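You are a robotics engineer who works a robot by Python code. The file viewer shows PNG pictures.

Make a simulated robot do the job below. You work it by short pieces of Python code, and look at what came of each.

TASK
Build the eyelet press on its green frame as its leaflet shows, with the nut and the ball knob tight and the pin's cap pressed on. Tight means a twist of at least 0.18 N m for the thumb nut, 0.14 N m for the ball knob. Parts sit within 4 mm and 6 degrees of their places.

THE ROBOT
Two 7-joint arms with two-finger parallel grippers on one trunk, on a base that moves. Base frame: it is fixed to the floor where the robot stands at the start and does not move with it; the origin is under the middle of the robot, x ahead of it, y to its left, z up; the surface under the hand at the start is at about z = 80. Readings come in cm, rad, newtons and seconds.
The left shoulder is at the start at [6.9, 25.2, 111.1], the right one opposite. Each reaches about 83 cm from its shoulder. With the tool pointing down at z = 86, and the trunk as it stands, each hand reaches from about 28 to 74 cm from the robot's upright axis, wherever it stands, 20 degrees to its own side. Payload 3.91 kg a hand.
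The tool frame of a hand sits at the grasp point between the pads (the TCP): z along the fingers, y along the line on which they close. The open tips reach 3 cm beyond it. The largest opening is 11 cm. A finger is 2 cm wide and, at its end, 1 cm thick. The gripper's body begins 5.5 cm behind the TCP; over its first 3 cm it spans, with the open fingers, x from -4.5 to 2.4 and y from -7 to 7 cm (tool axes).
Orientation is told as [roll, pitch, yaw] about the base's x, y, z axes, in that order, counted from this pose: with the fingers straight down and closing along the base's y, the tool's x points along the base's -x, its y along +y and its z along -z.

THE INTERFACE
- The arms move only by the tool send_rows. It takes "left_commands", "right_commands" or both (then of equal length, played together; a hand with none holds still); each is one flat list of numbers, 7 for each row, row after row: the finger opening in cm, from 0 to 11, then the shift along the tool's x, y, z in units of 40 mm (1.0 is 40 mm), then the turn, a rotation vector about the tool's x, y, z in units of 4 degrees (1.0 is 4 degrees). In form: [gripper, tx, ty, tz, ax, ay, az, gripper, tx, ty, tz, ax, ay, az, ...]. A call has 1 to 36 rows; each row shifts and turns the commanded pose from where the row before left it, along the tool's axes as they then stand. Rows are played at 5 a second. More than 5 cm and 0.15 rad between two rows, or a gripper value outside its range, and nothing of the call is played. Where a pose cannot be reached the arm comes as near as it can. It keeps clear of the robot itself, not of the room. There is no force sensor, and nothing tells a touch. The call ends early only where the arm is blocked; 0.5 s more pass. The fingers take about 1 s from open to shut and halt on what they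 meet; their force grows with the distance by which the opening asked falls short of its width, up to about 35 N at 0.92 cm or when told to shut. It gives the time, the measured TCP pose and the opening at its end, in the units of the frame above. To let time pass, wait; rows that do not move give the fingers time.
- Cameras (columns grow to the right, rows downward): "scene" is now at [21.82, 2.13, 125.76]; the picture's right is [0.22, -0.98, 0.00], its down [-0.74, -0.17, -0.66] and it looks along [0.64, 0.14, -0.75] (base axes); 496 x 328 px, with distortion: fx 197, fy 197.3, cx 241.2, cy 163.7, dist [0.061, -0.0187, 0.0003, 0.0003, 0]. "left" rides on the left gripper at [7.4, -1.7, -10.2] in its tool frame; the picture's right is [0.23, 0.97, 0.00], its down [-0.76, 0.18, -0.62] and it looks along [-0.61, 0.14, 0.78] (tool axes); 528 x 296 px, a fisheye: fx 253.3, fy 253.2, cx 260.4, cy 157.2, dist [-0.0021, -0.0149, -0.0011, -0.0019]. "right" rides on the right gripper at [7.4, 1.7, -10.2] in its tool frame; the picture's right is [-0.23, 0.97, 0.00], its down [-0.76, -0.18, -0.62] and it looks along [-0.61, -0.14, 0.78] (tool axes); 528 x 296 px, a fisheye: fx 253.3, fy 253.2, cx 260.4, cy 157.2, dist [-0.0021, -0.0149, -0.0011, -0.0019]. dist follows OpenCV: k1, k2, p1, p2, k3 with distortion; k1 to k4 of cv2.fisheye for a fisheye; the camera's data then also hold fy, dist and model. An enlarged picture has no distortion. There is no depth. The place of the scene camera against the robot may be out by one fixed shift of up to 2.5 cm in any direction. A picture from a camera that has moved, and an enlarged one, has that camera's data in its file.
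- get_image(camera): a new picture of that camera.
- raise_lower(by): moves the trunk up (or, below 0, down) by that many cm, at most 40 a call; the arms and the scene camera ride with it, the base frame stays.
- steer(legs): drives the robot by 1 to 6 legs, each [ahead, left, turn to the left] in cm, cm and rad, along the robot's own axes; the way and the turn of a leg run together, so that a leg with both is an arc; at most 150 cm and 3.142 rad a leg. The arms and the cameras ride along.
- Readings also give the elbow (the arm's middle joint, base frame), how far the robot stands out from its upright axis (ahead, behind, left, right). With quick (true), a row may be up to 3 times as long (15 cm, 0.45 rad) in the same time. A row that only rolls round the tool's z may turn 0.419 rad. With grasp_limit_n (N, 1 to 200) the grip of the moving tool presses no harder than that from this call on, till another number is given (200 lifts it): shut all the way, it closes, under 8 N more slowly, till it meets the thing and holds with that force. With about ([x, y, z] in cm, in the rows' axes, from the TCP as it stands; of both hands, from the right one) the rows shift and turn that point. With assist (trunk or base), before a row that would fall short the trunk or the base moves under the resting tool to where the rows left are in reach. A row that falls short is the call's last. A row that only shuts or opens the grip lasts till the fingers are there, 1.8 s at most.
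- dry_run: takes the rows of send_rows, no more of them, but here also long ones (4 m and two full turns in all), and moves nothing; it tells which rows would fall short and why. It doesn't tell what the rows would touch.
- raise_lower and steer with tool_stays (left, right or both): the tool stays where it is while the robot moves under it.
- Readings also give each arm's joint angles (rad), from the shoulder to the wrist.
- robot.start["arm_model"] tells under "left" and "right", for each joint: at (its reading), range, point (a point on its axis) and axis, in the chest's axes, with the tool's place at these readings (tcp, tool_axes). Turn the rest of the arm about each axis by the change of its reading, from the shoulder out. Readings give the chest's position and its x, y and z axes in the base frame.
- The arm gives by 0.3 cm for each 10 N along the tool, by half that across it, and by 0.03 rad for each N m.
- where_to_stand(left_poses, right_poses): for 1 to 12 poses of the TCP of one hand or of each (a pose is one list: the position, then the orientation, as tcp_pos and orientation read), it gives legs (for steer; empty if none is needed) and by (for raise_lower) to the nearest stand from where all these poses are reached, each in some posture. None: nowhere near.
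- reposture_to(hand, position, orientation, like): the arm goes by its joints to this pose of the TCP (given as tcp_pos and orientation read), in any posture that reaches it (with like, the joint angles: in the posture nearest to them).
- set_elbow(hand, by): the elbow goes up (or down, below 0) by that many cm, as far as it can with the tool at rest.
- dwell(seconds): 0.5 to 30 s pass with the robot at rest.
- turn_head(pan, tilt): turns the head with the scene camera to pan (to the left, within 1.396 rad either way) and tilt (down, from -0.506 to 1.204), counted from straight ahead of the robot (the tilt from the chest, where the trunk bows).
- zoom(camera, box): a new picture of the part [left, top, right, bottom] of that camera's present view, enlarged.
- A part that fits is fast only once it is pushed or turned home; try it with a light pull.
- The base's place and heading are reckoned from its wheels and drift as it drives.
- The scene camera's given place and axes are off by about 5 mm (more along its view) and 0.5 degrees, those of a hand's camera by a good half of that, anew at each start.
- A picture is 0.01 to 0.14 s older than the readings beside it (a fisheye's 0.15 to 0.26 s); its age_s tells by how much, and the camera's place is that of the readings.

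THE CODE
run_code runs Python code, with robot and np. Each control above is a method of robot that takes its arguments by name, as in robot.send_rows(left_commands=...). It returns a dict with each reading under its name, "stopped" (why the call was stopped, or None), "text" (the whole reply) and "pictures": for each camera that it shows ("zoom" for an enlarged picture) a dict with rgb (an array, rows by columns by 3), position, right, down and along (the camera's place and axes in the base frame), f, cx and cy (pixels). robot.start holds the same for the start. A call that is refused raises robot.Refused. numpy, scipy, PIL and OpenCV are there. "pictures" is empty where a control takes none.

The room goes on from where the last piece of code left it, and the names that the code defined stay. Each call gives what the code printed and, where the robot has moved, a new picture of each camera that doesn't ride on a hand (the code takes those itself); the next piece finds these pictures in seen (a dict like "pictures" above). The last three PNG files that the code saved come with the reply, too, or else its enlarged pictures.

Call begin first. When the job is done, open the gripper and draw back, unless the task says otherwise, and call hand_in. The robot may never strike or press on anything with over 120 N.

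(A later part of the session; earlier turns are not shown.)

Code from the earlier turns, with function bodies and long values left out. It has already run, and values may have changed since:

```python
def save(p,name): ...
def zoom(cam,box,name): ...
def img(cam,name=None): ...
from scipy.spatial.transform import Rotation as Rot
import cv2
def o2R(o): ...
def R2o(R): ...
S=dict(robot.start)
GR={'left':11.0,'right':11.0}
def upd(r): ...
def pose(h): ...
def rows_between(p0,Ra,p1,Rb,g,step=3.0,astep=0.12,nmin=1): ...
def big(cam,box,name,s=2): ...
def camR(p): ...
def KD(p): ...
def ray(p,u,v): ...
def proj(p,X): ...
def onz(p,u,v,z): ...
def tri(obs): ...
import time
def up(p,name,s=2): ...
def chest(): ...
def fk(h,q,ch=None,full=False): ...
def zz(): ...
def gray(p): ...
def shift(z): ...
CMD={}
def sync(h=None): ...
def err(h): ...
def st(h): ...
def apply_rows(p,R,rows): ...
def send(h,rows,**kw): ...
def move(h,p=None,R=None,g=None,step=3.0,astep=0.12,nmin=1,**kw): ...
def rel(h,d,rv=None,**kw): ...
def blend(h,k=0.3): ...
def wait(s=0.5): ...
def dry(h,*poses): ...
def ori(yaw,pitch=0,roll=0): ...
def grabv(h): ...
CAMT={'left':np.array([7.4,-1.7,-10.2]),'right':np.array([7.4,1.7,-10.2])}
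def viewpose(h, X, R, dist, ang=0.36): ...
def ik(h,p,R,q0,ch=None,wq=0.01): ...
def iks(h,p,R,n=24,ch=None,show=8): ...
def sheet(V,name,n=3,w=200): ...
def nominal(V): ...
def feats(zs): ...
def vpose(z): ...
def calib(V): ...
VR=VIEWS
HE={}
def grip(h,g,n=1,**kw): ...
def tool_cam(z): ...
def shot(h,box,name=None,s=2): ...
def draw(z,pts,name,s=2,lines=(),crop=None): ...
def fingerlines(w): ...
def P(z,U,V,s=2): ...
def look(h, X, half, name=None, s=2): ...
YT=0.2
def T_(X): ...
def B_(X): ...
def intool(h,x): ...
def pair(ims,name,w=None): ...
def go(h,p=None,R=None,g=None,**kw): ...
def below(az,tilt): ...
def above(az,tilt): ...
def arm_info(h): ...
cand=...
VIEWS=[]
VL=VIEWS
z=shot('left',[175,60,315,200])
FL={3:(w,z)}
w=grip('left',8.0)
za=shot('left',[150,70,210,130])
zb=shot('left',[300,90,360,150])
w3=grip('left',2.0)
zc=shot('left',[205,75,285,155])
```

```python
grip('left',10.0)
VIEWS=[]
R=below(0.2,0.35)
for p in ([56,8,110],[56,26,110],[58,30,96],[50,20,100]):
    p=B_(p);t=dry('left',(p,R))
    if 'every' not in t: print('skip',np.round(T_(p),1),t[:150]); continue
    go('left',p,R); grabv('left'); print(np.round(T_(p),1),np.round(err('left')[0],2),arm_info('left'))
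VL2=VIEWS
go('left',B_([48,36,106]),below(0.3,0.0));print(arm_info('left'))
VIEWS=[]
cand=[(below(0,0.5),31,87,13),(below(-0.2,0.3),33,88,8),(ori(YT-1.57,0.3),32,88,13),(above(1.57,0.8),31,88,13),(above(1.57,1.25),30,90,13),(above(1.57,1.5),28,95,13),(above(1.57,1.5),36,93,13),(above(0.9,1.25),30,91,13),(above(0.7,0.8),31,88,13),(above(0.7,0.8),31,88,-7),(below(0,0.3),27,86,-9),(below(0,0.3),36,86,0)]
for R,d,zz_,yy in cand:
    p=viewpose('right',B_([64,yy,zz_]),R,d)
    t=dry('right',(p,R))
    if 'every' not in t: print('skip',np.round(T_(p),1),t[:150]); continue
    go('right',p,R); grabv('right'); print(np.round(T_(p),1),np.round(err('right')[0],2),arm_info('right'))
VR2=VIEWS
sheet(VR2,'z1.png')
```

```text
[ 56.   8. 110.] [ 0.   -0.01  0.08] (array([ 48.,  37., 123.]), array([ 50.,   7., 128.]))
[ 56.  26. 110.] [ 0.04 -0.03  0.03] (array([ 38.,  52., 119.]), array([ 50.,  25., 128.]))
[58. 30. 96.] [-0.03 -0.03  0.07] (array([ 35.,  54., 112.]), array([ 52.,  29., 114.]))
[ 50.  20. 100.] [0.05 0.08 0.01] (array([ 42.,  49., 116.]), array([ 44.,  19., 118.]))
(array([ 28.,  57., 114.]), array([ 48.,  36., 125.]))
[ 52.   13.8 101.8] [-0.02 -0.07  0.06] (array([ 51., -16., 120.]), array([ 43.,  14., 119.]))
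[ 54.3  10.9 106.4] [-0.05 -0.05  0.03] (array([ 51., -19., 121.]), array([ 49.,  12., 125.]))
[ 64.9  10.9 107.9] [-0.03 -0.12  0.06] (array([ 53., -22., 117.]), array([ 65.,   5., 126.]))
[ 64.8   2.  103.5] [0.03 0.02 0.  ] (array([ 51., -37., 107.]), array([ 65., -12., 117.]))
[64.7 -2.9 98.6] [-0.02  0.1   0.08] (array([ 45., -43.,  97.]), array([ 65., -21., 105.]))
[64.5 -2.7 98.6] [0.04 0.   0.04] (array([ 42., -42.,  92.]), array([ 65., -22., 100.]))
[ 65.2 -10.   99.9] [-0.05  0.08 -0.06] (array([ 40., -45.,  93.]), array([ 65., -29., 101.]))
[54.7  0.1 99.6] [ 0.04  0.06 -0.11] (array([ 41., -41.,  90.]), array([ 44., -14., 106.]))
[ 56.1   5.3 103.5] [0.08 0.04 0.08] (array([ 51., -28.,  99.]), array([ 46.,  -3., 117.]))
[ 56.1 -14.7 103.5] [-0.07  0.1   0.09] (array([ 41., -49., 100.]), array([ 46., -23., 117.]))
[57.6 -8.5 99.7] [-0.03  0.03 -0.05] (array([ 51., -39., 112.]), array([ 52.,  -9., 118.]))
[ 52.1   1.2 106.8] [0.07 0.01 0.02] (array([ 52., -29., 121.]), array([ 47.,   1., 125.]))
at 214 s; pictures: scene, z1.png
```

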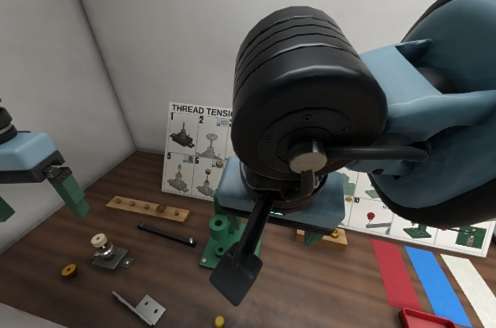

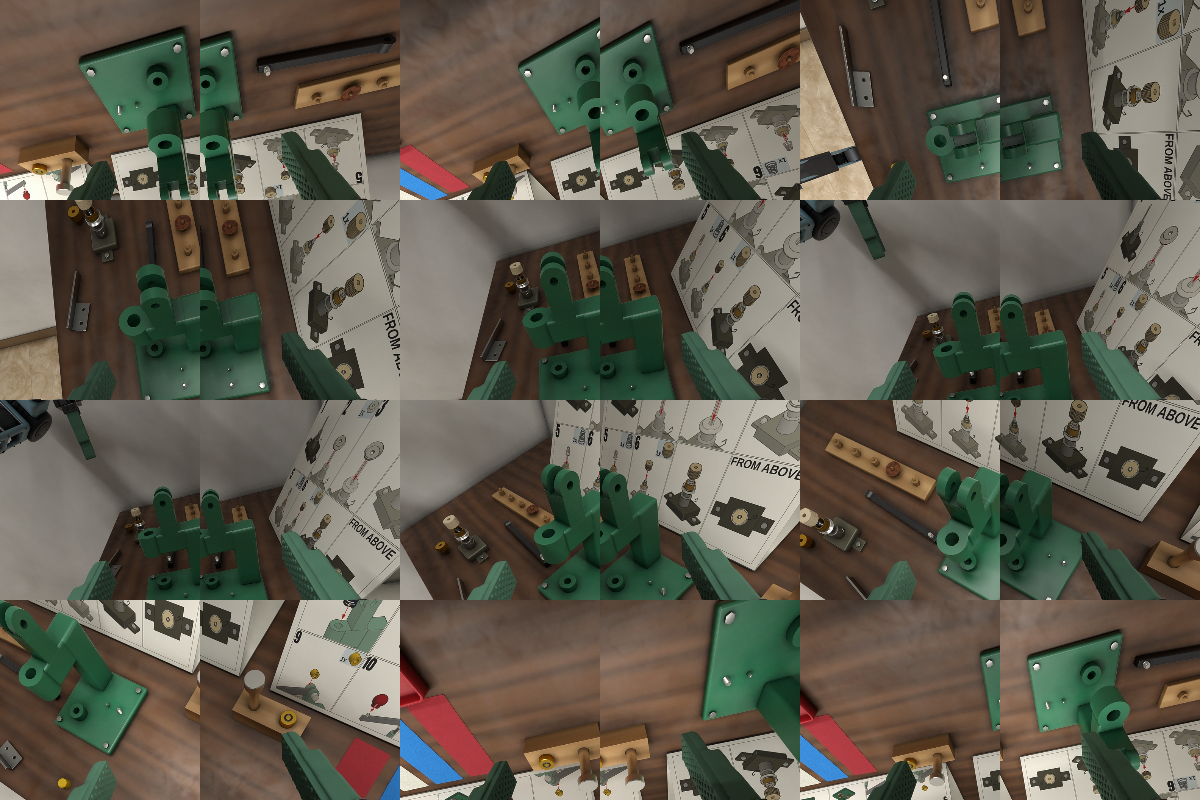

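```python
from scipy.sparse import lil_matrix
def calib2(groups):
    V=[v for g in groups for v in g];gid=[k for k,g in enumerate(groups) for v in g];n=len(V)
    hs=np.array([0 if v[0]['hand']=='left' else 1 for v in V]);H=['left','right']
    t0=np.array([HE[h]['t0'] for h in H]);Rn=np.array([HE[h]['Rn'] for h in H])
    F=[feats(v) for v in V];Pz=[vpose(v[0]) for v in V]
    I=[];J=[];A=[];B=[];bf=cv2.BFMatcher()
    C0=[(Pz[i][0]+Pz[i][1]@HE[H[hs[i]]]['t'],Pz[i][1]@HE[H[hs[i]]]['R']) for i in range(n)]
    for i in range(n):
        for j in range(i+1,n):
            if gid[i]!=gid[j]: continue
            mm=bf.knnMatch(F[i][1],F[j][1],k=3)
            g=[(m[0].queryIdx,m[0].trainIdx) for m in mm if m[0].distance<0.78*m[2].distance and m[0].distance<0.45]
            if not g: continue
            g=np.array(g);a=F[i][0][g[:,0]];b=F[j][0][g[:,1]]
            o1,o2=C0[i][0],C0[j][0];d1=a@C0[i][1].T;d2=b@C0[j][1].T
            c=np.cross(d1,d2);cn=np.linalg.norm(c,axis=1)+1e-9;r=c@(o2-o1)/cn
            s=(np.cross(o2-o1,d2)*c).sum(1)/cn**2;X=o1+d1*s[:,None]
            ok=(abs(r)<0.4)&(X[:,2]>78)&(X[:,2]<107)&(s>16)&(s<70)&(cn>0.08)
            idx=np.where(ok)[0]
            if len(idx)<6: continue
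            if len(idx)>40: idx=np.random.RandomState(0).choice(idx,40,replace=False)
            I+=[i]*len(idx);J+=[j]*len(idx);A+=list(a[idx]);B+=list(b[idx])
    I=np.array(I);J=np.array(J);A=np.array(A);B=np.array(B);print('matches',len(I),np.bincount(np.r_[I,J]))
    Pp=np.array([p for p,R in Pz]);PR=np.array([R for p,R in Pz])
    def cams(x):
        e=x[:12].reshape(2,6);t=(t0+e[:,:3])[hs];Rc=(Rot.from_rotvec(e[:,3:]).as_matrix()@Rn)[hs];y=x[12:].reshape(n,6)
        R=Rot.from_rotvec(y[:,3:]).as_matrix()@PR
        return Pp+y[:,:3]+np.einsum('nij,nj->ni',R,t),R@Rc
    def rr(x):
        O,RC=cams(x);d1=np.einsum('nij,nj->ni',RC[I],A);d2=np.einsum('nij,nj->ni',RC[J],B)
        c=np.cross(d1,d2);return (c*(O[J]-O[I])).sum(1)/np.linalg.norm(c,axis=1)
    x=np.zeros(12+6*n)
    for k,h in enumerate(H): x[6*k:6*k+6]=np.r_[HE[h]['t']-t0[k],Rot.from_matrix(HE[h]['R']@Rn[k].T).as_rotvec()]
    for sg in (0.15,0.08,0.05,0.03,0.03):
        w=1/(1+(rr(x)/sg)**2)
        def f(x):
            y=x[12:].reshape(n,6);e=x[:12].reshape(2,6)
            return np.r_[w*rr(x)/(sg*1.5),(e[:,:3]/0.3).ravel(),(e[:,3:]/0.006).ravel(),(y[:,:3]/0.05).ravel(),(y[:,3:]/0.002).ravel()]
        for it in range(2):
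            f0=f(x);Jm=np.stack([(f(x+1e-5*np.eye(len(x))[k])-f0)/1e-5 for k in range(len(x))],1);x=x-np.linalg.solve(Jm.T@Jm,Jm.T@f0)
    r=rr(x);cov=np.linalg.inv(Jm.T@Jm)
    print('median res',np.median(abs(r)),'inl',(abs(r)<0.08).mean());print(np.round(x[:12].reshape(2,6),4),'sd',np.round(np.sqrt(np.diag(cov))[:12],4))
    y=x[12:].reshape(n,6);print('rms',y.std(0))
    for k,h in enumerate(H): print(h,y[hs==k].mean(0).round(4))
    O,RC=cams(x)
    for i,v in enumerate(V):
        for z in v: z['position']=O[i];z['right'],z['down'],z['along']=RC[i][:,0],RC[i][:,1],RC[i][:,2]
    for k,h in enumerate(H):
        HE[h]['t']=t0[k]+x[6*k:6*k+3];HE[h]['R']=Rot.from_rotvec(x[6*k+3:6*k+6]).as_matrix()@Rn[k];print(h,HE[h]['t'])
t=time.time();calib2([VL+VL2+VR2,VR]);print(time.time()-t)
```

```text
matches 11501 [871 863 858 760 736 556 522 359 926 883 593 726 926 821 503 592 490 647
 654 715 611 442 476 863 896 375 437 599 400 391 360 360 400 400 400 400
 400 391 400]
median res 0.016640100511982385 inl 0.8524476132510217
[[-0.009   0.0335  0.005  -0.0043 -0.0042  0.0011]
 [-0.1471  0.0456  0.087   0.0008  0.0008  0.0004]] sd [0.0253 0.0212 0.045  0.0007 0.0007 0.0008 0.0262 0.0195 0.0449 0.0006
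 0.0006 0.0008]
rms [0.02765793 0.02571674 0.02737712 0.00095058 0.00092    0.0006694 ]
left [ 0.0007 -0.0085 -0.0019 -0.0002 -0.     -0.0001]
right [-0.0005  0.0059  0.0013  0.0002 -0.0001  0.    ]
left [  7.41655617  -1.64193127 -10.29822134]
right [  7.23559011   1.72181819 -10.16080316]
49.674843549728394
at 214 s; pictures: none, as the robot has not moved
```

```python
za,zb,zc=VL[1][0],VR2[9][0],VR2[4][0]
up(za,'z1.png');up(zb,'z2.png');up(zc,'z3.png')
```

```text
at 214 s; pictures: z1.png, z2.png, z3.png
```

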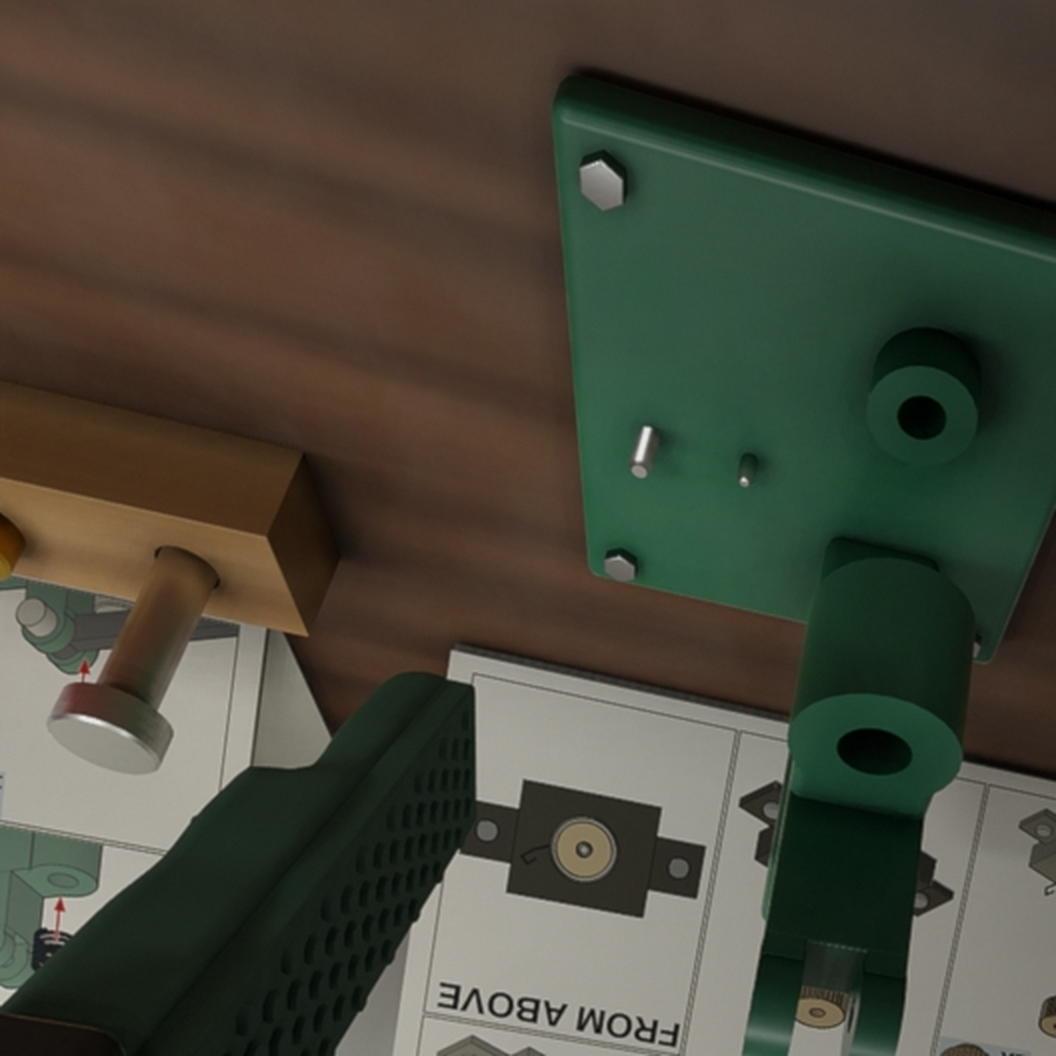

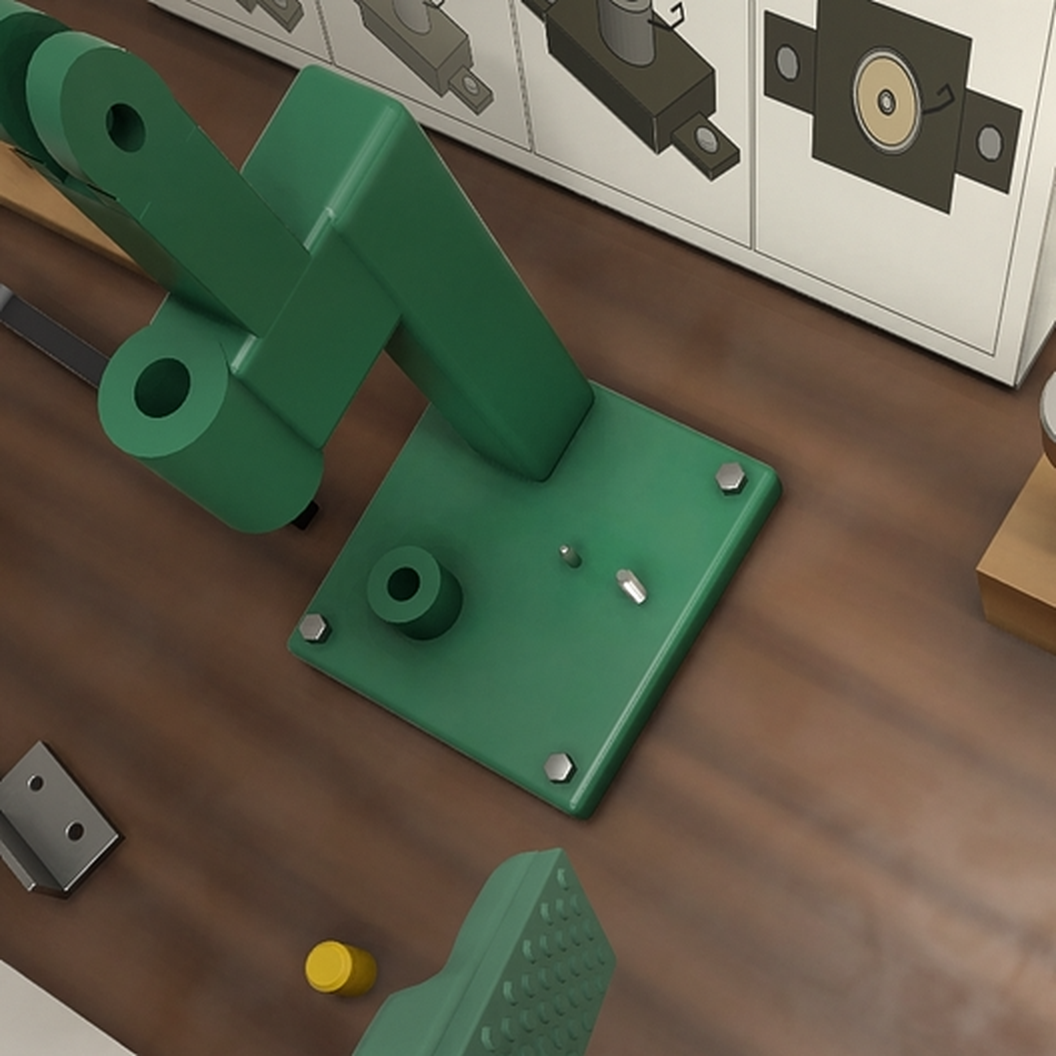

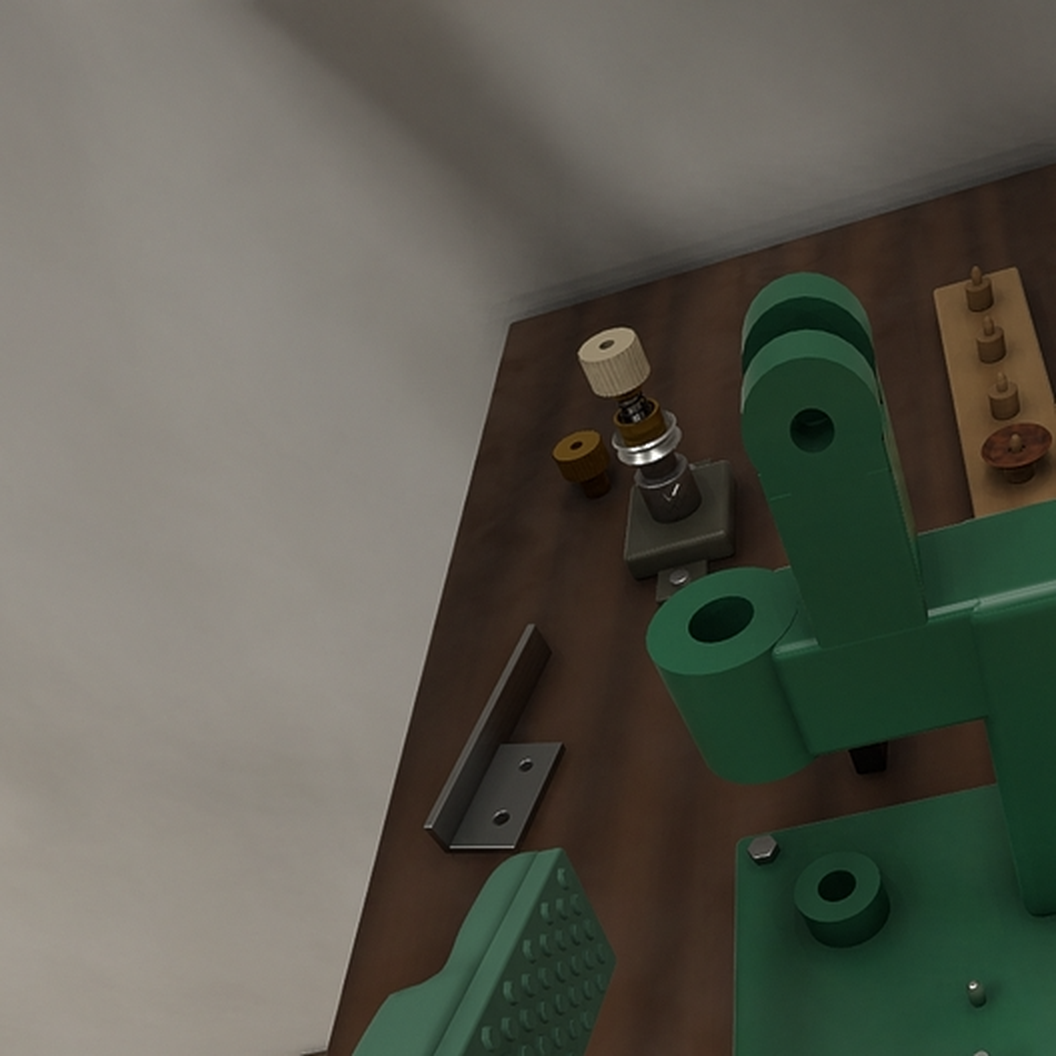

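```python
FP={}
def TR(n,*obs):
    X,e=tri([P(z,*uv) for z,uv in obs]);FP[n]=X;print(n,np.round(T_(X),2),e);return X
TR('bFR',(za,(602,185)),(zb,(558,767)))
TR('bBR',(za,(620,567)),(zb,(730,477)))
TR('bFL',(zb,(313,627)),(zc,(763,847)))
TR('sock',(za,(921,416)),(zb,(403,583)),(zc,(837,885)))
TR('guide',(za,(874,751)),(zb,(162,387)),(zc,(721,619)))
TR('stud',(za,(639,472)),(zb,(623,576)))
TR('dowel',(za,(744,484)),(zb,(564,548)),(zc,(973,984)))
TR('pivR',(zb,(126,127)),(zc,(812,430)))
TR('fh1',(zb,(35,783)),(zc,(526,765)))
TR('fh2',(zb,(75,831)),(zc,(502,817)))
TR('headbot',(zb,(321,447)),(zc,(811,755)))
TR('colin',(zb,(400,317)),(zc,(988,718)))
TR('clevF',(zb,(258,336)),(zc,(820,645)))
TR('clevB',(zb,(309,251)),(zc,(927,624)))
d=FP['bBR']-FP['bFR'];print(np.arctan2(d[1],d[0]));d=FP['bFL']-FP['bFR'];print(np.arctan2(d[1],d[0])-np.pi/2)
d=FP['dowel']-FP['stud'];print(np.arctan2(d[1],d[0])-np.pi/2,np.linalg.norm(d[:2]),np.linalg.norm(FP['fh1']-FP['fh2']))
for n,a,b in (('sock',(za,897,416),(za,946,417)),('sock',(za,867,412),(za,977,416)),('guide',(za,836,749),(za,912,753)),('guide',(za,789,745),(za,963,755))):
    print(n,np.linalg.norm(onz(*P(*a),FP[n][2])-onz(*P(*b),FP[n][2])))
print('cap',T_(onz(*P(zb,326,967),81.55)),'corner',T_(onz(*P(zc,510,323),80.05)),'nut',T_(onz(*P(zc,576,445),82.7)))
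```

```text
bFR [57.31  4.43 81.74] [0.018, 0.018]
bBR [68.85  4.44 81.71] [0.001, 0.001]
bFL [57.28 15.75 81.7 ] [0.013, 0.013]
sock [60.07 12.41 82.82] [0.041, 0.02, 0.024]
guide [60.07 12.41 92.98] [0.016, 0.011, 0.013]
stud [63.88  5.32 82.79] [0.036, 0.036]
dowel [63.88  8.12 82.33] [0.019, 0.026, 0.021]
pivR [63.66 10.7  97.65] [0.011, 0.011]
fh1 [46.74 24.22 80.37] [0.006, 0.006]
fh2 [46.03 21.55 80.32] [0.022, 0.022]
headbot [61.32 10.57 89.94] [0.001, 0.001]
colin [65.77 11.02 89.47] [0.014, 0.014]
clevF [62.42 10.82 92.85] [0.001, 0.001]
clevB [64.9  10.65 92.92] [0.052, 0.052]
0.20145966500043885
0.2024771904746019
0.20224336608763926 2.799014251694901 2.7617282343422422
sock 1.2308667624352017
sock 2.754607047975047
guide 1.6435835308734494
guide 3.753784197236633
cap [47.22766063  8.27785492 81.55      ] corner [40.33214067 65.28521391 80.05      ] nut [48.22298212 43.22930888 82.7       ]
at 214 s; pictures: none, as the robot has not moved
```

```python
YF=0.202;RF=Rot.from_euler('z',YF).as_matrix();OF=np.r_[(FP['sock'][:2]+FP['guide'][:2])/2,0]
def F_(X): return (np.array(X)-OF)@RF
def W_(x): return OF+RF@np.array(x,float)
def below(az,tilt): return ori(YF+az,-tilt)
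def above(az,tilt): return ori(YF+az-np.pi,tilt)
def guard(h,zmin=99):
    e=np.array(S[h+'_elbow']);eT=T_(e)
    by=0
    if e[2]<zmin: by=zmin+5-e[2]
    elif h=='left' and eT[1]>55.5: by=6 if e[2]>=108 else 0; print('left elbow near wall',np.round(eT,1))
    if by: upd(robot.set_elbow(hand=h,by=float(by)));print('elbow',h,np.round(eT),'->',np.round(T_(S[h+'_elbow'])))
def go(h,p=None,R=None,g=None,step=3.0,astep=0.12,zmin=99,chk=True,**kw):
    p0,Ra=CMD[h];p=p0 if p is None else np.array(p,float);R=Ra if R is None else R
    if chk:
        t=dry(h,(p,R))
        if 'every' not in t: raise RuntimeError(t)
    if g is not None: GR[h]=g
    rows=rows_between(p0,Ra,p,R,GR[h],step,astep)
    n=int(np.ceil(len(rows)/6))
    for part in np.array_split(np.arange(len(rows)),n):
        send(h,[rows[i] for i in part],**kw);guard(h,zmin)
    blend(h,0.25)
go('right',B_([52,-8,112]),ori(YT-2.2,0.0),g=3.0);wait();st('right')
za=look('scene',CMD['right'][0]+[0,0,7],14,None)
go('right',B_([52,-8,112]),ori(YT-3.6,0.0));wait()
zb=look('scene',CMD['right'][0]+[0,0,7],14,None)
pair([za,zb],'z1.png')
```

```text
R pos [ 52.65   2.37 112.03] err [ 0.07 -0.09  0.02] [-0.002 -0.003  0.003] grip 2.93 q [ 2.6   0.48 -1.54  1.92 -1.04  1.66  0.54] elb [ 53. -28. 127.] t 220.4
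at 224 s; pictures: scene, z1.png
```

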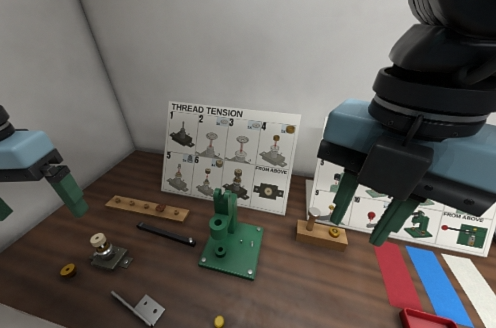

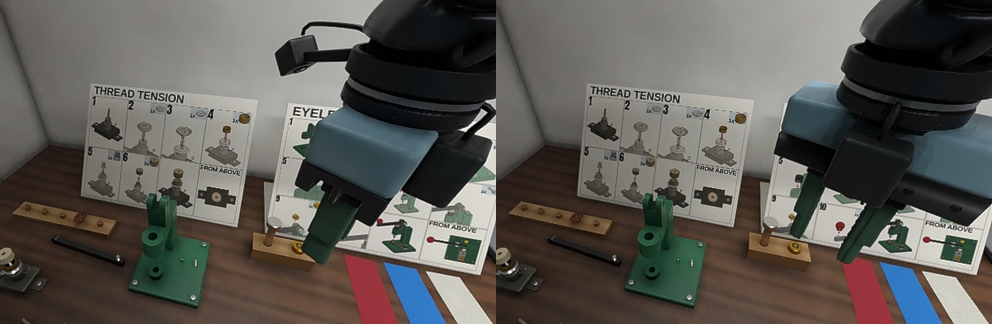

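```python
Xd=B_([72,-12,85])
R=below(0,0.35);go('right',viewpose('right',Xd,R,27),R,g=8);wait();za=look('right',Xd+[0,0,1],7.5,'z1.png')
R=below(0.1,0.95);p=viewpose('right',Xd,R,25);print(T_(p),T_(p+R@CAMT['right']));go('right',p,R);wait();zb=look('right',Xd+[0,0,1],7.5,'z2.png');st('right')
```

```text
Traceback (most recent call last):
  File "code49", line 3, in <module>
    R=below(0,0.35);go('right',viewpose('right',Xd,R,27),R,g=8);wait();za=look('right',Xd+[0,0,1],7.5,'z1.png')
                    ~~^^^^^^^^^^^^^^^^^^^^^^^^^^^^^^^^^^^^^^^^^
  File "code48", line 17, in go
    if 'every' not in t: raise RuntimeError(t)
                         ^^^^^^^^^^^^^^^^^^^^^
RuntimeError: right hand would fall short: row 5, 6, 7, 8, 9 (row 5: joint 1, 7 at its end (1 is at the shoulder); short by 0.6 cm and 0.105 rad; another posture of the arm reaches the last pose; with assist the robot looks for a place from which the rows are in reach)
at 224 s; pictures: scene
```

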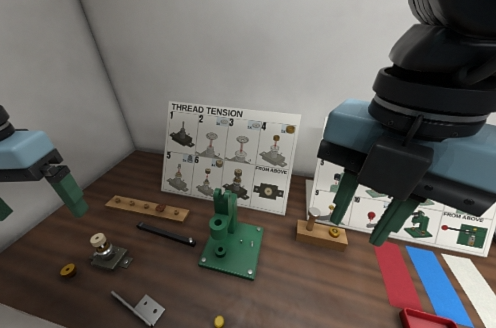

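```python
go('right',B_([54,-10,110]),ori(YT-1.5,0),g=8)
R=below(0,0.35);go('right',viewpose('right',Xd,R,27),R,g=8);wait();za=look('right',Xd+[0,0,1],7.5,'z1.png')
R=below(0.1,0.95);p=viewpose('right',Xd,R,25);print(T_(p),T_(p+R@CAMT['right']));go('right',p,R);wait();zb=look('right',Xd+[0,0,1],7.5,'z2.png');st('right')
```

```text
[ 60.55334508 -12.87646015  91.51182852] [ 47.8444477  -12.46840016  91.4257213 ]
R pos [61.89 -0.43 91.49] err [-0.02  0.13 -0.02] [ 0.    -0.    -0.001] grip 8.04 q [ 2.01  0.69 -1.86  2.39 -2.79  1.52 -1.38] elb [ 55. -34. 109.] t 235.7
at 236 s; pictures: scene, z1.png, z2.png
```

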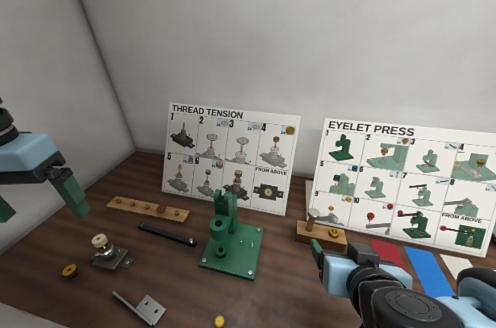

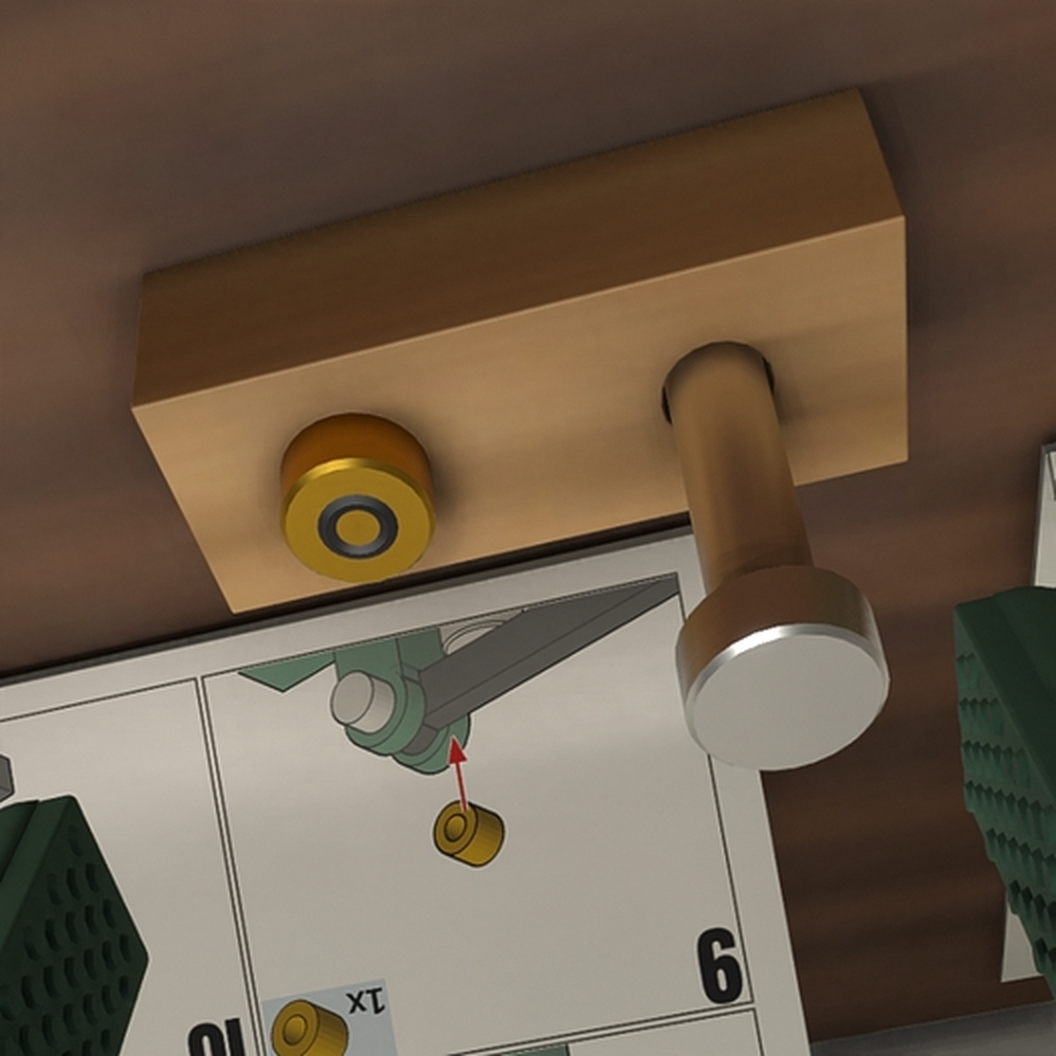

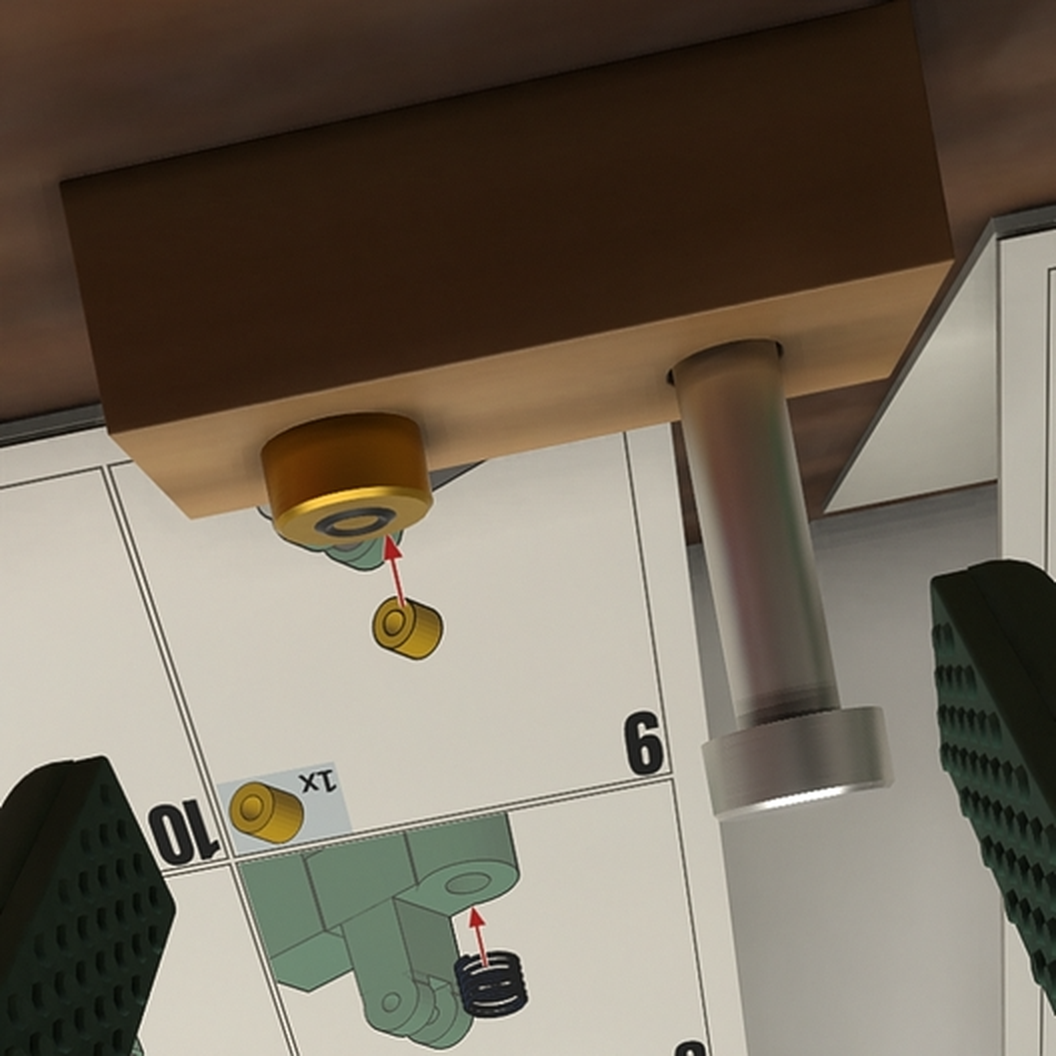

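```python
def TR(n,*obs):
    X,e=tri([P(z,*uv) for z,uv in obs]);FP[n]=X;print(n,np.round(F_(X),2),e);return X
TR('die',(za,(358,527)),(zb,(356,523)))
TR('ram',(za,(786,703)),(zb,(803,804)))
TR('blk1',(za,(133,408)),(zb,(109,435)))
TR('blk2',(za,(904,217)),(zb,(953,261)))
TR('blk3',(za,(234,611)),(zb,(192,518)))
TR('blk0',(za,(145,274)),(zb,(62,183)))
def wid(z,a,b,X):
    o,d1=ray(*P(z,*a));o,d2=ray(*P(z,*b));return 2*np.linalg.norm(X-o)*np.sin(np.arccos(d1@d2)/2)
print('die d',wid(za,(281,510),(436,500),FP['die']),wid(zb,(268,500),(431,470),FP['die']),'ram head',wid(zb,(706,780),(890,748),FP['ram']),'shaft',wid(zb,(722,640),(827,622),FP['ram']))
def circ(c,r,n=40,ax=(0,0,1)):
    ax=np.array(ax,float);ax/=np.linalg.norm(ax);u=np.cross(ax,[1,0,0] if abs(ax[0])<0.8 else [0,1,0]);u/=np.linalg.norm(u);v=np.cross(ax,u)
    a=np.linspace(0,2*np.pi,n+1);return np.array(c)+r*(np.outer(np.cos(a),u)+np.outer(np.sin(a),v))
# clearance model, in frame coordinates
OB={'table':('b',[-19.5,-200,70],[40,54,80.05]),'plate':('b',[-3.9,-9.1,80],[9.9,4.5,81.35]),'column':('b',[5.6,-1.8,80],[9.8,1.8,93]),'arm':('b',[0,-1.75,89.4],[6,1.75,93]),
 'head':('c',[0,0],1.9,89.4,93),'clevis':('b',[2.3,-1.75,93],[4.9,1.75,99.0]),'socket':('c',[0,0],1.35,81,82.85),'stud':('c',[3.81,-7.09],0.3,81,82.9),
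 'leaflets':('b',[16.0,-66,80],[30,42,108]),'wall':('b',[-100,53,0],[100,70,200]),'block':('b',[9.3,-30,80],[13.5,-18,83.7]),'ramstand':('c',list(F_(FP['ram'])[:2]),1.3,80,90.6),
 'tension':('c',[-6.5,26.5],2.0,80,89),'tensionbase':('b',[-10,21,80],[-3,32,82]),'tray':('b',[-13,-42,80],[-1,-30,82.5]),'cap':('c',[-12.8,-4.1],0.9,80,81.6),'pin':('c',[-15.8,-21],0.9,80,85.5)}
def sdf(X,o):
    if o[0]=='b':
        lo,hi=np.array(o[1]),np.array(o[2]);q=np.maximum(lo-X,X-hi)
    else:
        q=np.c_[np.linalg.norm(X[:,:2]-o[1],axis=1)-o[2],np.maximum(o[3]-X[:,2],X[:,2]-o[4])]
    return np.linalg.norm(np.maximum(q,0),axis=1)+np.minimum(q.max(1),0)
def boxpts(lo,hi,s=0.4):
    g=[np.linspace(a,b,max(2,int(np.ceil((b-a)/s))+1)) for a,b in zip(lo,hi)];G=np.stack(np.meshgrid(*g,indexing='ij'),-1).reshape(-1,3)
    return G[(np.isclose(G,lo)|np.isclose(G,hi)).any(1)]
_body=boxpts([-2.4,-6.6,-11],[2.4,6.6,-5.5],0.6);_motor=boxpts([-4.6,-1.8,-11],[-2.4,1.8,-6],0.6)
def parts(h,w):
    s=-1 if h=='left' else 1
    f=np.vstack([boxpts([-1,w/2,0.2],[1,w/2+1,3],0.3),boxpts([-1.1,w/2,-5.5],[1.1,w/2+1.7,0.2])]);f=np.vstack([f,f*[1,-1,1]])
    return {'fing':(f,0),'body':(_body,0),'motor':(_motor,0),'cam':(np.array([[8.2,1.9*s,-11.3],[6,1.4*s,-12]]),2.7),'flange':(np.array([[0,0,-12],[0,0,-14]]),3.9),'wrist':(np.array([[0,0,-19.]]),6.0)}
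def clear(h,p,R,w,skip=(),top=4,q=None):
    out=[];items=[(n,F_(p+pts@R.T),r) for n,(pts,r) in parts(h,w).items()]
    if q is not None:
        J=fk(h,q,full=True)[2];items.append(('forearm',F_(np.linspace(J[3],J[5],14)),6.0));items.append(('elbow',F_(J[3:4]),7.4))
    for n,X,r in items:
        for k,o in OB.items():
            if k in skip: continue
            out.append((round(float(sdf(X,o).min()-r),2),n,k))
    return sorted(out)[:top]
def tcp_for(X,R,xt): return np.array(X)-R@np.array(xt,float)
q0=np.array(S['right_joint angles'])
for az in (0,0.4,0.8,1.1):
  for tilt in (0.75,0.9):
    R=below(az,tilt);p=tcp_for(W_([0,0,85.2]),R,[0,0,2.2]);q,e=ik('right',p,R,q0);p2=tcp_for(W_([0,0,83.7]),R,[0,0,2.2])
    print(az,tilt,np.round(q,2),round(e,3),clear('right',p,R,3.2,q=q,top=2),clear('right',p2,R,3.2,top=2))
```

```text
die [ 10.9  -26.96  84.85] [0.01, 0.01]
ram [ 10.93 -21.03  90.35] [0.012, 0.012]
blk1 [  8.76 -29.91  83.61] [0.019, 0.019]
blk2 [  8.81 -18.06  83.6 ] [0.021, 0.021]
blk3 [ 13.04 -29.89  83.62] [0.006, 0.006]
blk0 [  8.74 -29.88  80.12] [0.011, 0.011]
die d 2.4561851151752094 2.51300461626496 ram head 2.7883484533486973 shaft 1.571425026652628
0 0.75 [ 1.84 -0.14 -1.7   1.69 -2.54  1.71 -1.32] 0.0 [(0.81, 'fing', 'head'), (1.11, 'fing', 'socket')] [(0.25, 'fing', 'socket'), (0.32, 'motor', 'head')]
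0 0.9 [ 1.82 -0.16 -1.77  1.71 -2.7   1.76 -1.27] 0.0 [(1.1, 'fing', 'socket'), (1.33, 'fing', 'head')] [(0.25, 'fing', 'socket'), (1.07, 'fing', 'plate')]
0.4 0.75 [ 1.91  0.02 -1.76  1.85 -2.54  1.39 -1.56] 0.0 [(0.81, 'fing', 'head'), (1.11, 'fing', 'socket')] [(0.25, 'fing', 'socket'), (0.32, 'motor', 'head')]
0.4 0.9 [ 1.89  0.03 -1.82  1.9  -2.74  1.42 -1.46] 0.0 [(1.1, 'fing', 'socket'), (1.33, 'fing', 'head')] [(0.25, 'fing', 'socket'), (1.07, 'fing', 'plate')]
0.8 0.75 [ 2.    0.16 -1.83  1.9  -2.46  1.   -1.87] 0.0 [(0.81, 'fing', 'head'), (0.93, 'fing', 'arm')] [(0.25, 'fing', 'socket'), (0.32, 'motor', 'head')]
0.8 0.9 [ 1.97  0.19 -1.89  1.95 -2.73  0.97 -1.7 ] 0.0 [(1.1, 'fing', 'socket'), (1.33, 'fing', 'head')] [(0.25, 'fing', 'socket'), (1.07, 'fing', 'plate')]
1.1 0.75 [ 2.09  0.21 -1.92  1.85 -2.27  0.66 -2.2 ] 0.0 [(0.81, 'fing', 'head'), (0.87, 'fing', 'arm')] [(0.25, 'fing', 'socket'), (0.32, 'motor', 'head')]
1.1 0.9 [ 2.12  0.23 -2.03  1.9  -2.66  0.55 -1.84] 0.0 [(1.1, 'fing', 'socket'), (1.33, 'fing', 'head')] [(0.25, 'fing', 'socket'), (1.07, 'fing', 'plate')]
at 236 s; pictures: none, as the robot has not moved
```

```python
TD=0.85
Rd=below(0.1,TD)
ct,sn=np.cos(TD),np.sin(TD)
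xt=np.array([ct*ct,0,3-ct*sn])      # tool coordinates of the die axis point at the height of the tip centre
Xg=FP['die'].copy();Xg[2]=83.61+0.17+sn
pg=tcp_for(Xg,Rd,xt)
print(clear('right',pg,Rd,3.6),dry('right',(pg+[0,0,4],Rd),(pg,Rd)))
go('right',pg+[0,0,3]-2*B_([1,0,0]),Rd,g=3.6);go('right',pg+[0,0,1.5],step=1);wait();st('right')
z=look('right',FP['die'],4);draw(z,[FP['die']],'z1.png',lines=[circ(FP['die']-[0,0,0.15],1.2),circ(FP['die']-[0,0,1.24],1.2)])
```

```text
[(0.08, 'fing', 'block'), (1.45, 'fing', 'ramstand'), (3.51, 'fing', 'leaflets'), (3.59, 'cam', 'tray')] every row is in reach
R pos [70.97 -0.47 87.97] err [-0.01  0.1  -0.03] [-0.002  0.001 -0.   ] grip 3.64 q [ 2.03  0.7  -1.86  2.06 -2.65  1.19 -1.55] elb [ 55. -34. 109.] t 238.4
at 238 s; pictures: scene, z1.png
```

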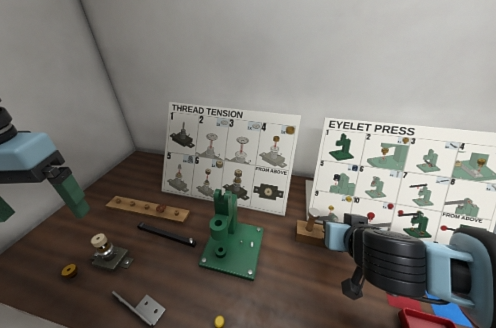

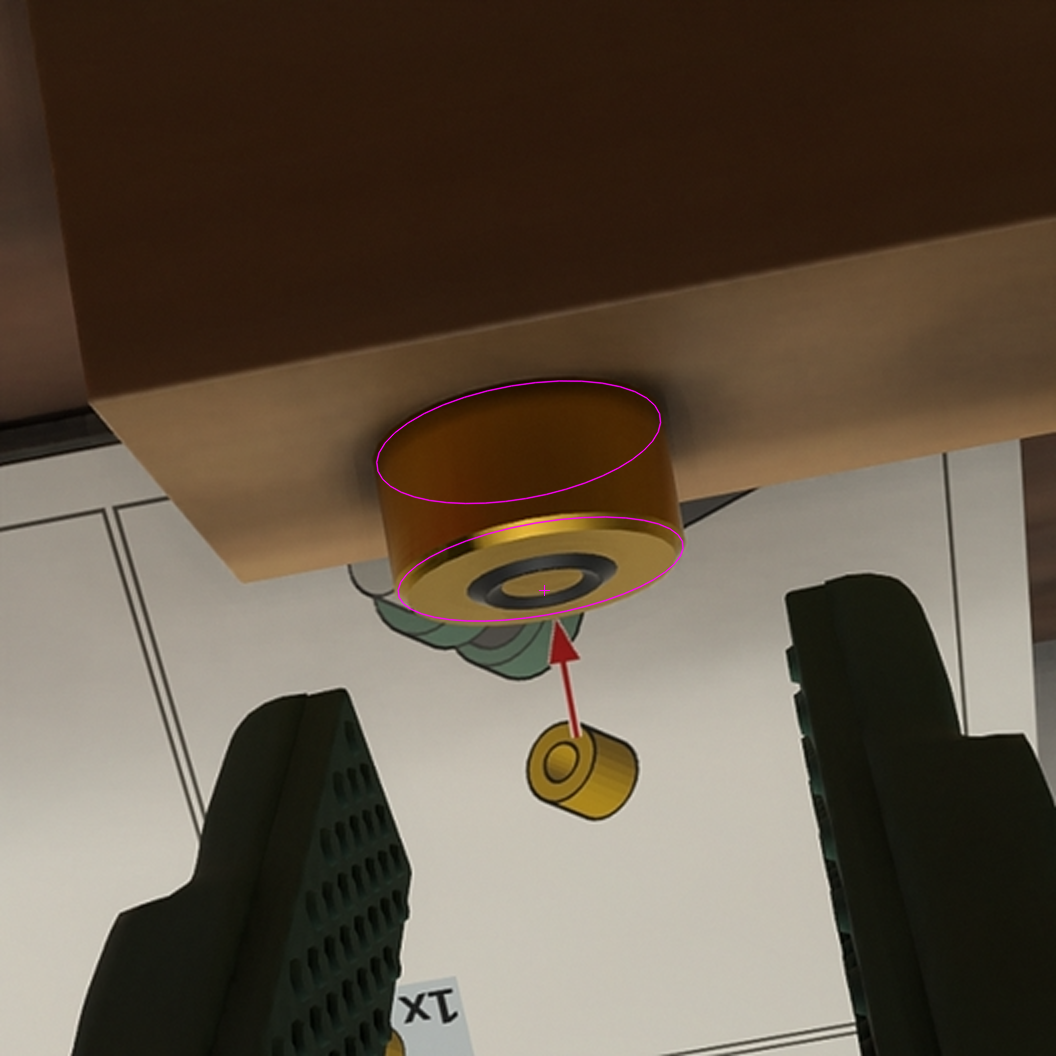

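```python
move('right',pg+[0,0,-0.04],step=0.5);wait();st('right')
print(grip('right',0,2,grasp_limit_n=25));wait()
za=look('right',FP['die'],3.5)
DIE_T=CMD['right'][1].T@(FP['die']-[0,0,0.06]-CMD['right'][0]);DIE_AX=CMD['right'][1].T@np.array([0,0,1.]);print(DIE_T,DIE_AX)
rel('right',[0,0,3.5],step=0.5);wait();st('right')
zb=look('right',intool('right',DIE_T)-[0,0,1],3.0)
pair([za,zb],'z1.png');up(zb,'z2.png')
```

```text
R pos [71.06 -0.54 86.37] err [ 0.09  0.06 -0.1 ] [-0.002  0.001 -0.   ] grip 3.64 q [ 2.    0.69 -1.87  2.04 -2.69  1.18 -1.53] elb [ 55. -34. 108.] t 240.1
2.37
[0.20704863 0.00249379 2.30494319] [-7.50826556e-01 -7.43609887e-04 -6.60499001e-01]
R pos [71.08 -0.54 89.9 ] err [ 0.11  0.06 -0.07] [-0.002  0.001 -0.   ] grip 2.37 q [ 2.06  0.71 -1.84  2.08 -2.6   1.21 -1.57] elb [ 55. -35. 110.] t 244.0
at 244 s; pictures: scene, z1.png, z2.png
```

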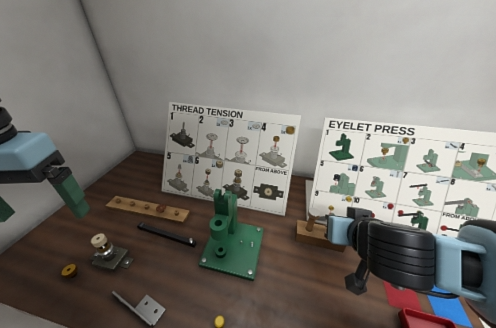

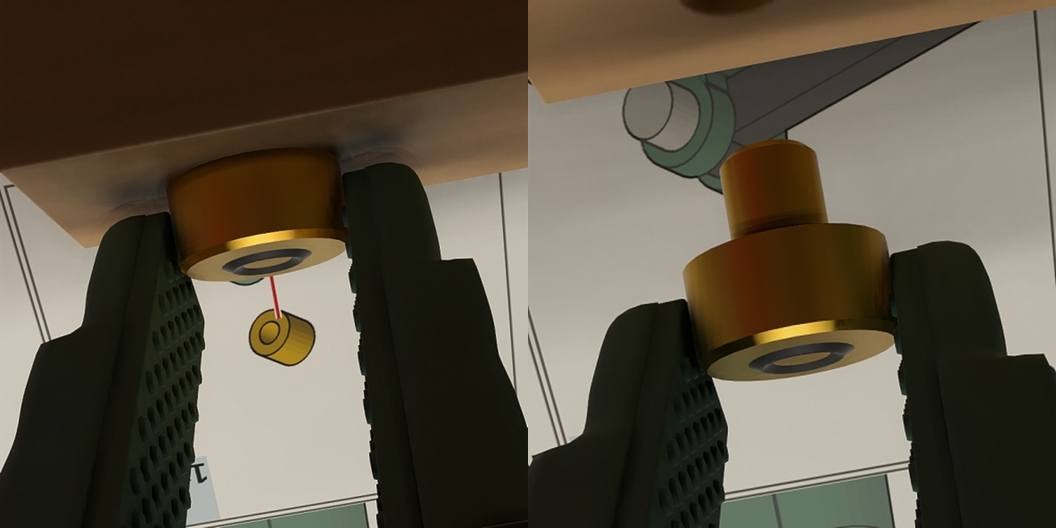

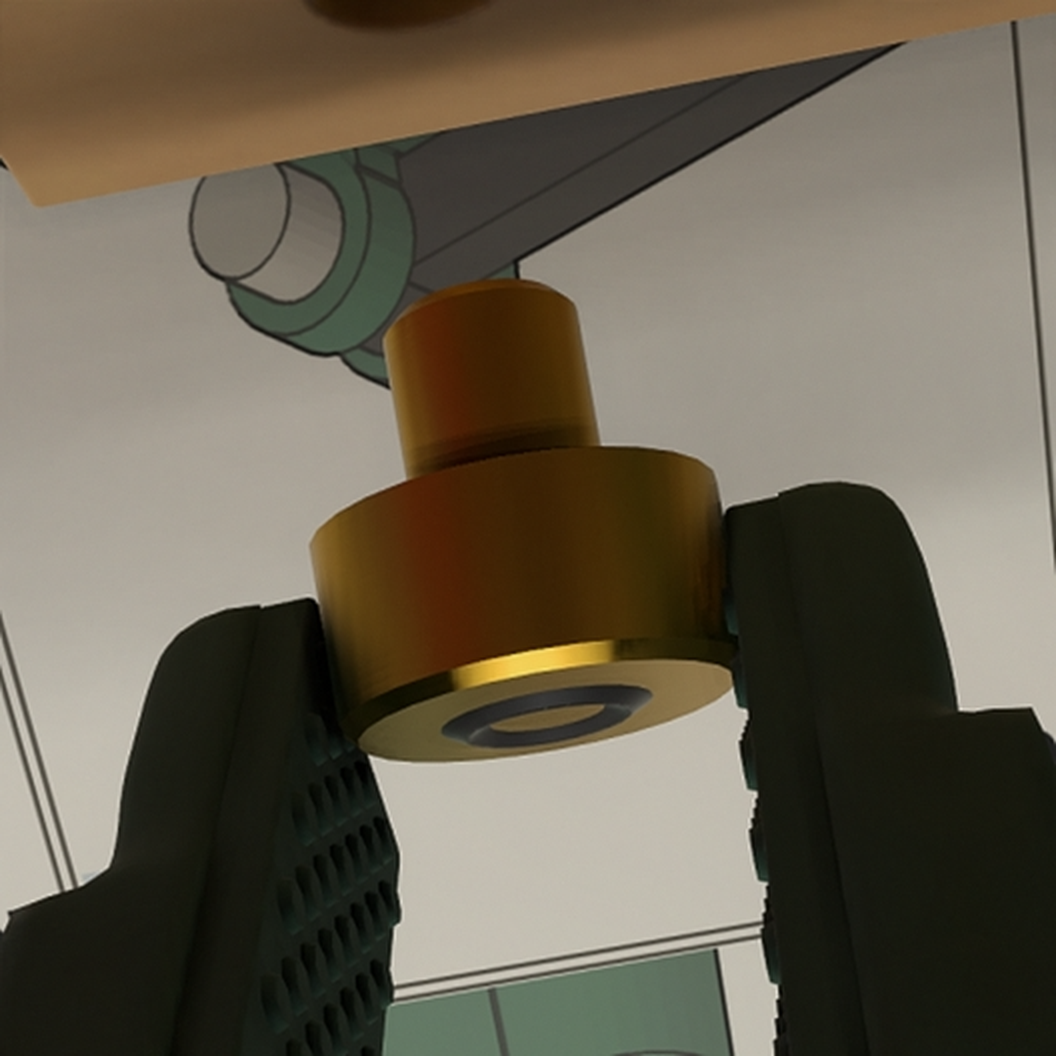

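```python
Rp=below(0.15,TD)
def die_at(x,y,ztop): return tcp_for(W_([x,y,ztop]),Rp,DIE_T)
go('right',tcp_for(W_([4,-26,91]),Rd,DIE_T),Rd)
go('right',die_at(-6,-10,90),Rp)
go('right',die_at(-5,0,87),Rp);st('right')
R=above(-1.57,1.35);p=viewpose('left',W_([0,0,84]),R,30,ang=0.42);q,e=ik('left',p,R,[1.5,0.9,-0.8,1.7,-1,1.3,-1])
print(F_(p),F_(p+R@CAMT['left']),np.round(q,2),e,clear('left',p,R,10,q=q),T_(fk('left',q,full=True)[2][3]))
print(dry('left',(W_([-2,20,104]),above(-1.57,0.5)),(p,R)))
```

```text
R pos [49.94 22.53 88.68] err [-0.05 -0.01  0.  ] [ 0.001 -0.005  0.003] grip 2.37 q [ 2.1  -0.19 -1.89  1.92 -2.44  1.65 -1.08] elb [ 54.  -6. 111.] t 248.6
[ 0.67990168 15.64082776 92.42368037] [  2.37326636  23.97390764 101.87790143] [ 1.03  1.07 -0.58  1.62 -0.67  1.27 -1.48] 0.00011474980053590658 [(2.91, 'body', 'tension'), (3.55, 'motor', 'tension'), (4.09, 'flange', 'tension'), (4.45, 'forearm', 'tension')] [30.54399639 53.35406646 97.1678127 ]
every row is in reach
at 249 s; pictures: scene
```

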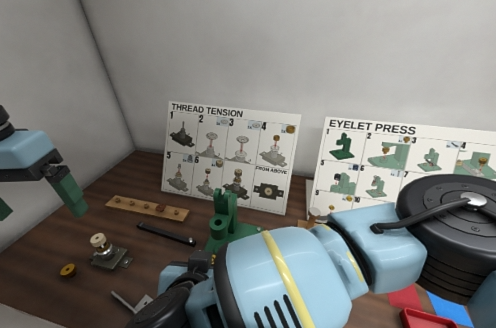

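```python
def armclear(h):
    J=fk(h,S[h+'_joint angles'],full=True)[2];out=[]
    for n,X,r in (('forearm',F_(np.linspace(J[3],J[5],14)[:11]),6.0),('elbow',F_(J[3:4]),7.4)):
        for k,o in OB.items(): out.append((round(float(sdf(X,o).min()-r),1),n,k))
    return sorted(out)
def guard(h,zmin=None):
    c=armclear(h);low=[x for x in c if x[2]!='wall'][0];wl=[x for x in c if x[2]=='wall'][0]
    if wl[0]<1.5: print('near wall',wl)
    if low[0]<4.0 and S[h+'_elbow'][2]<112:
        e=T_(S[h+'_elbow']);upd(robot.set_elbow(hand=h,by=6.0));print('elbow',h,low,np.round(e),'->',np.round(T_(S[h+'_elbow'])))
go('left',W_([-2,20,104]),above(-1.57,0.5));go('left',p+[0,0,1],R);st('left');print(armclear('left')[:3])
go('right',die_at(0,0,85.75),step=1.5);wait();st('right')
def diel(h='right'):
    p,R=vpose({'tcp':pose(h),'cmd':CMD[h]});t=p+R@DIE_T;a=R@DIE_AX
    return [circ(t-a*0.15,1.2,ax=a),circ(t-a*2.3,0.575,ax=a),circ(W_([0,0,82.82]),0.61),circ(W_([0,0,82.82]),1.35)]
za=look('right',W_([0,0,83.7]),2.8);draw(za,[],'z1.png',lines=diel())
zb=look('left',W_([0,0,83.7]),2.8);draw(zb,[],'z2.png',lines=diel())
```

```text
L pos [53.91 39.66 93.49] err [-0.02  0.08  0.05] [-0.002 -0.002  0.004] grip 10.04 q [ 1.68  1.24 -1.48  1.63 -0.26  1.12 -1.77] elb [ 21.  61. 106.] t 254.2
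[(2.5, 'elbow', 'wall'), (3.9, 'forearm', 'wall'), (7.2, 'forearm', 'tension')]
R pos [54.91 23.7  87.41] err [-0.01  0.11 -0.01] [ 0.001 -0.003  0.002] grip 2.37 q [ 2.09 -0.15 -1.93  1.8  -2.47  1.5  -1.16] elb [ 55.  -7. 111.] t 255.8
at 256 s; pictures: scene, z1.png, z2.png
```

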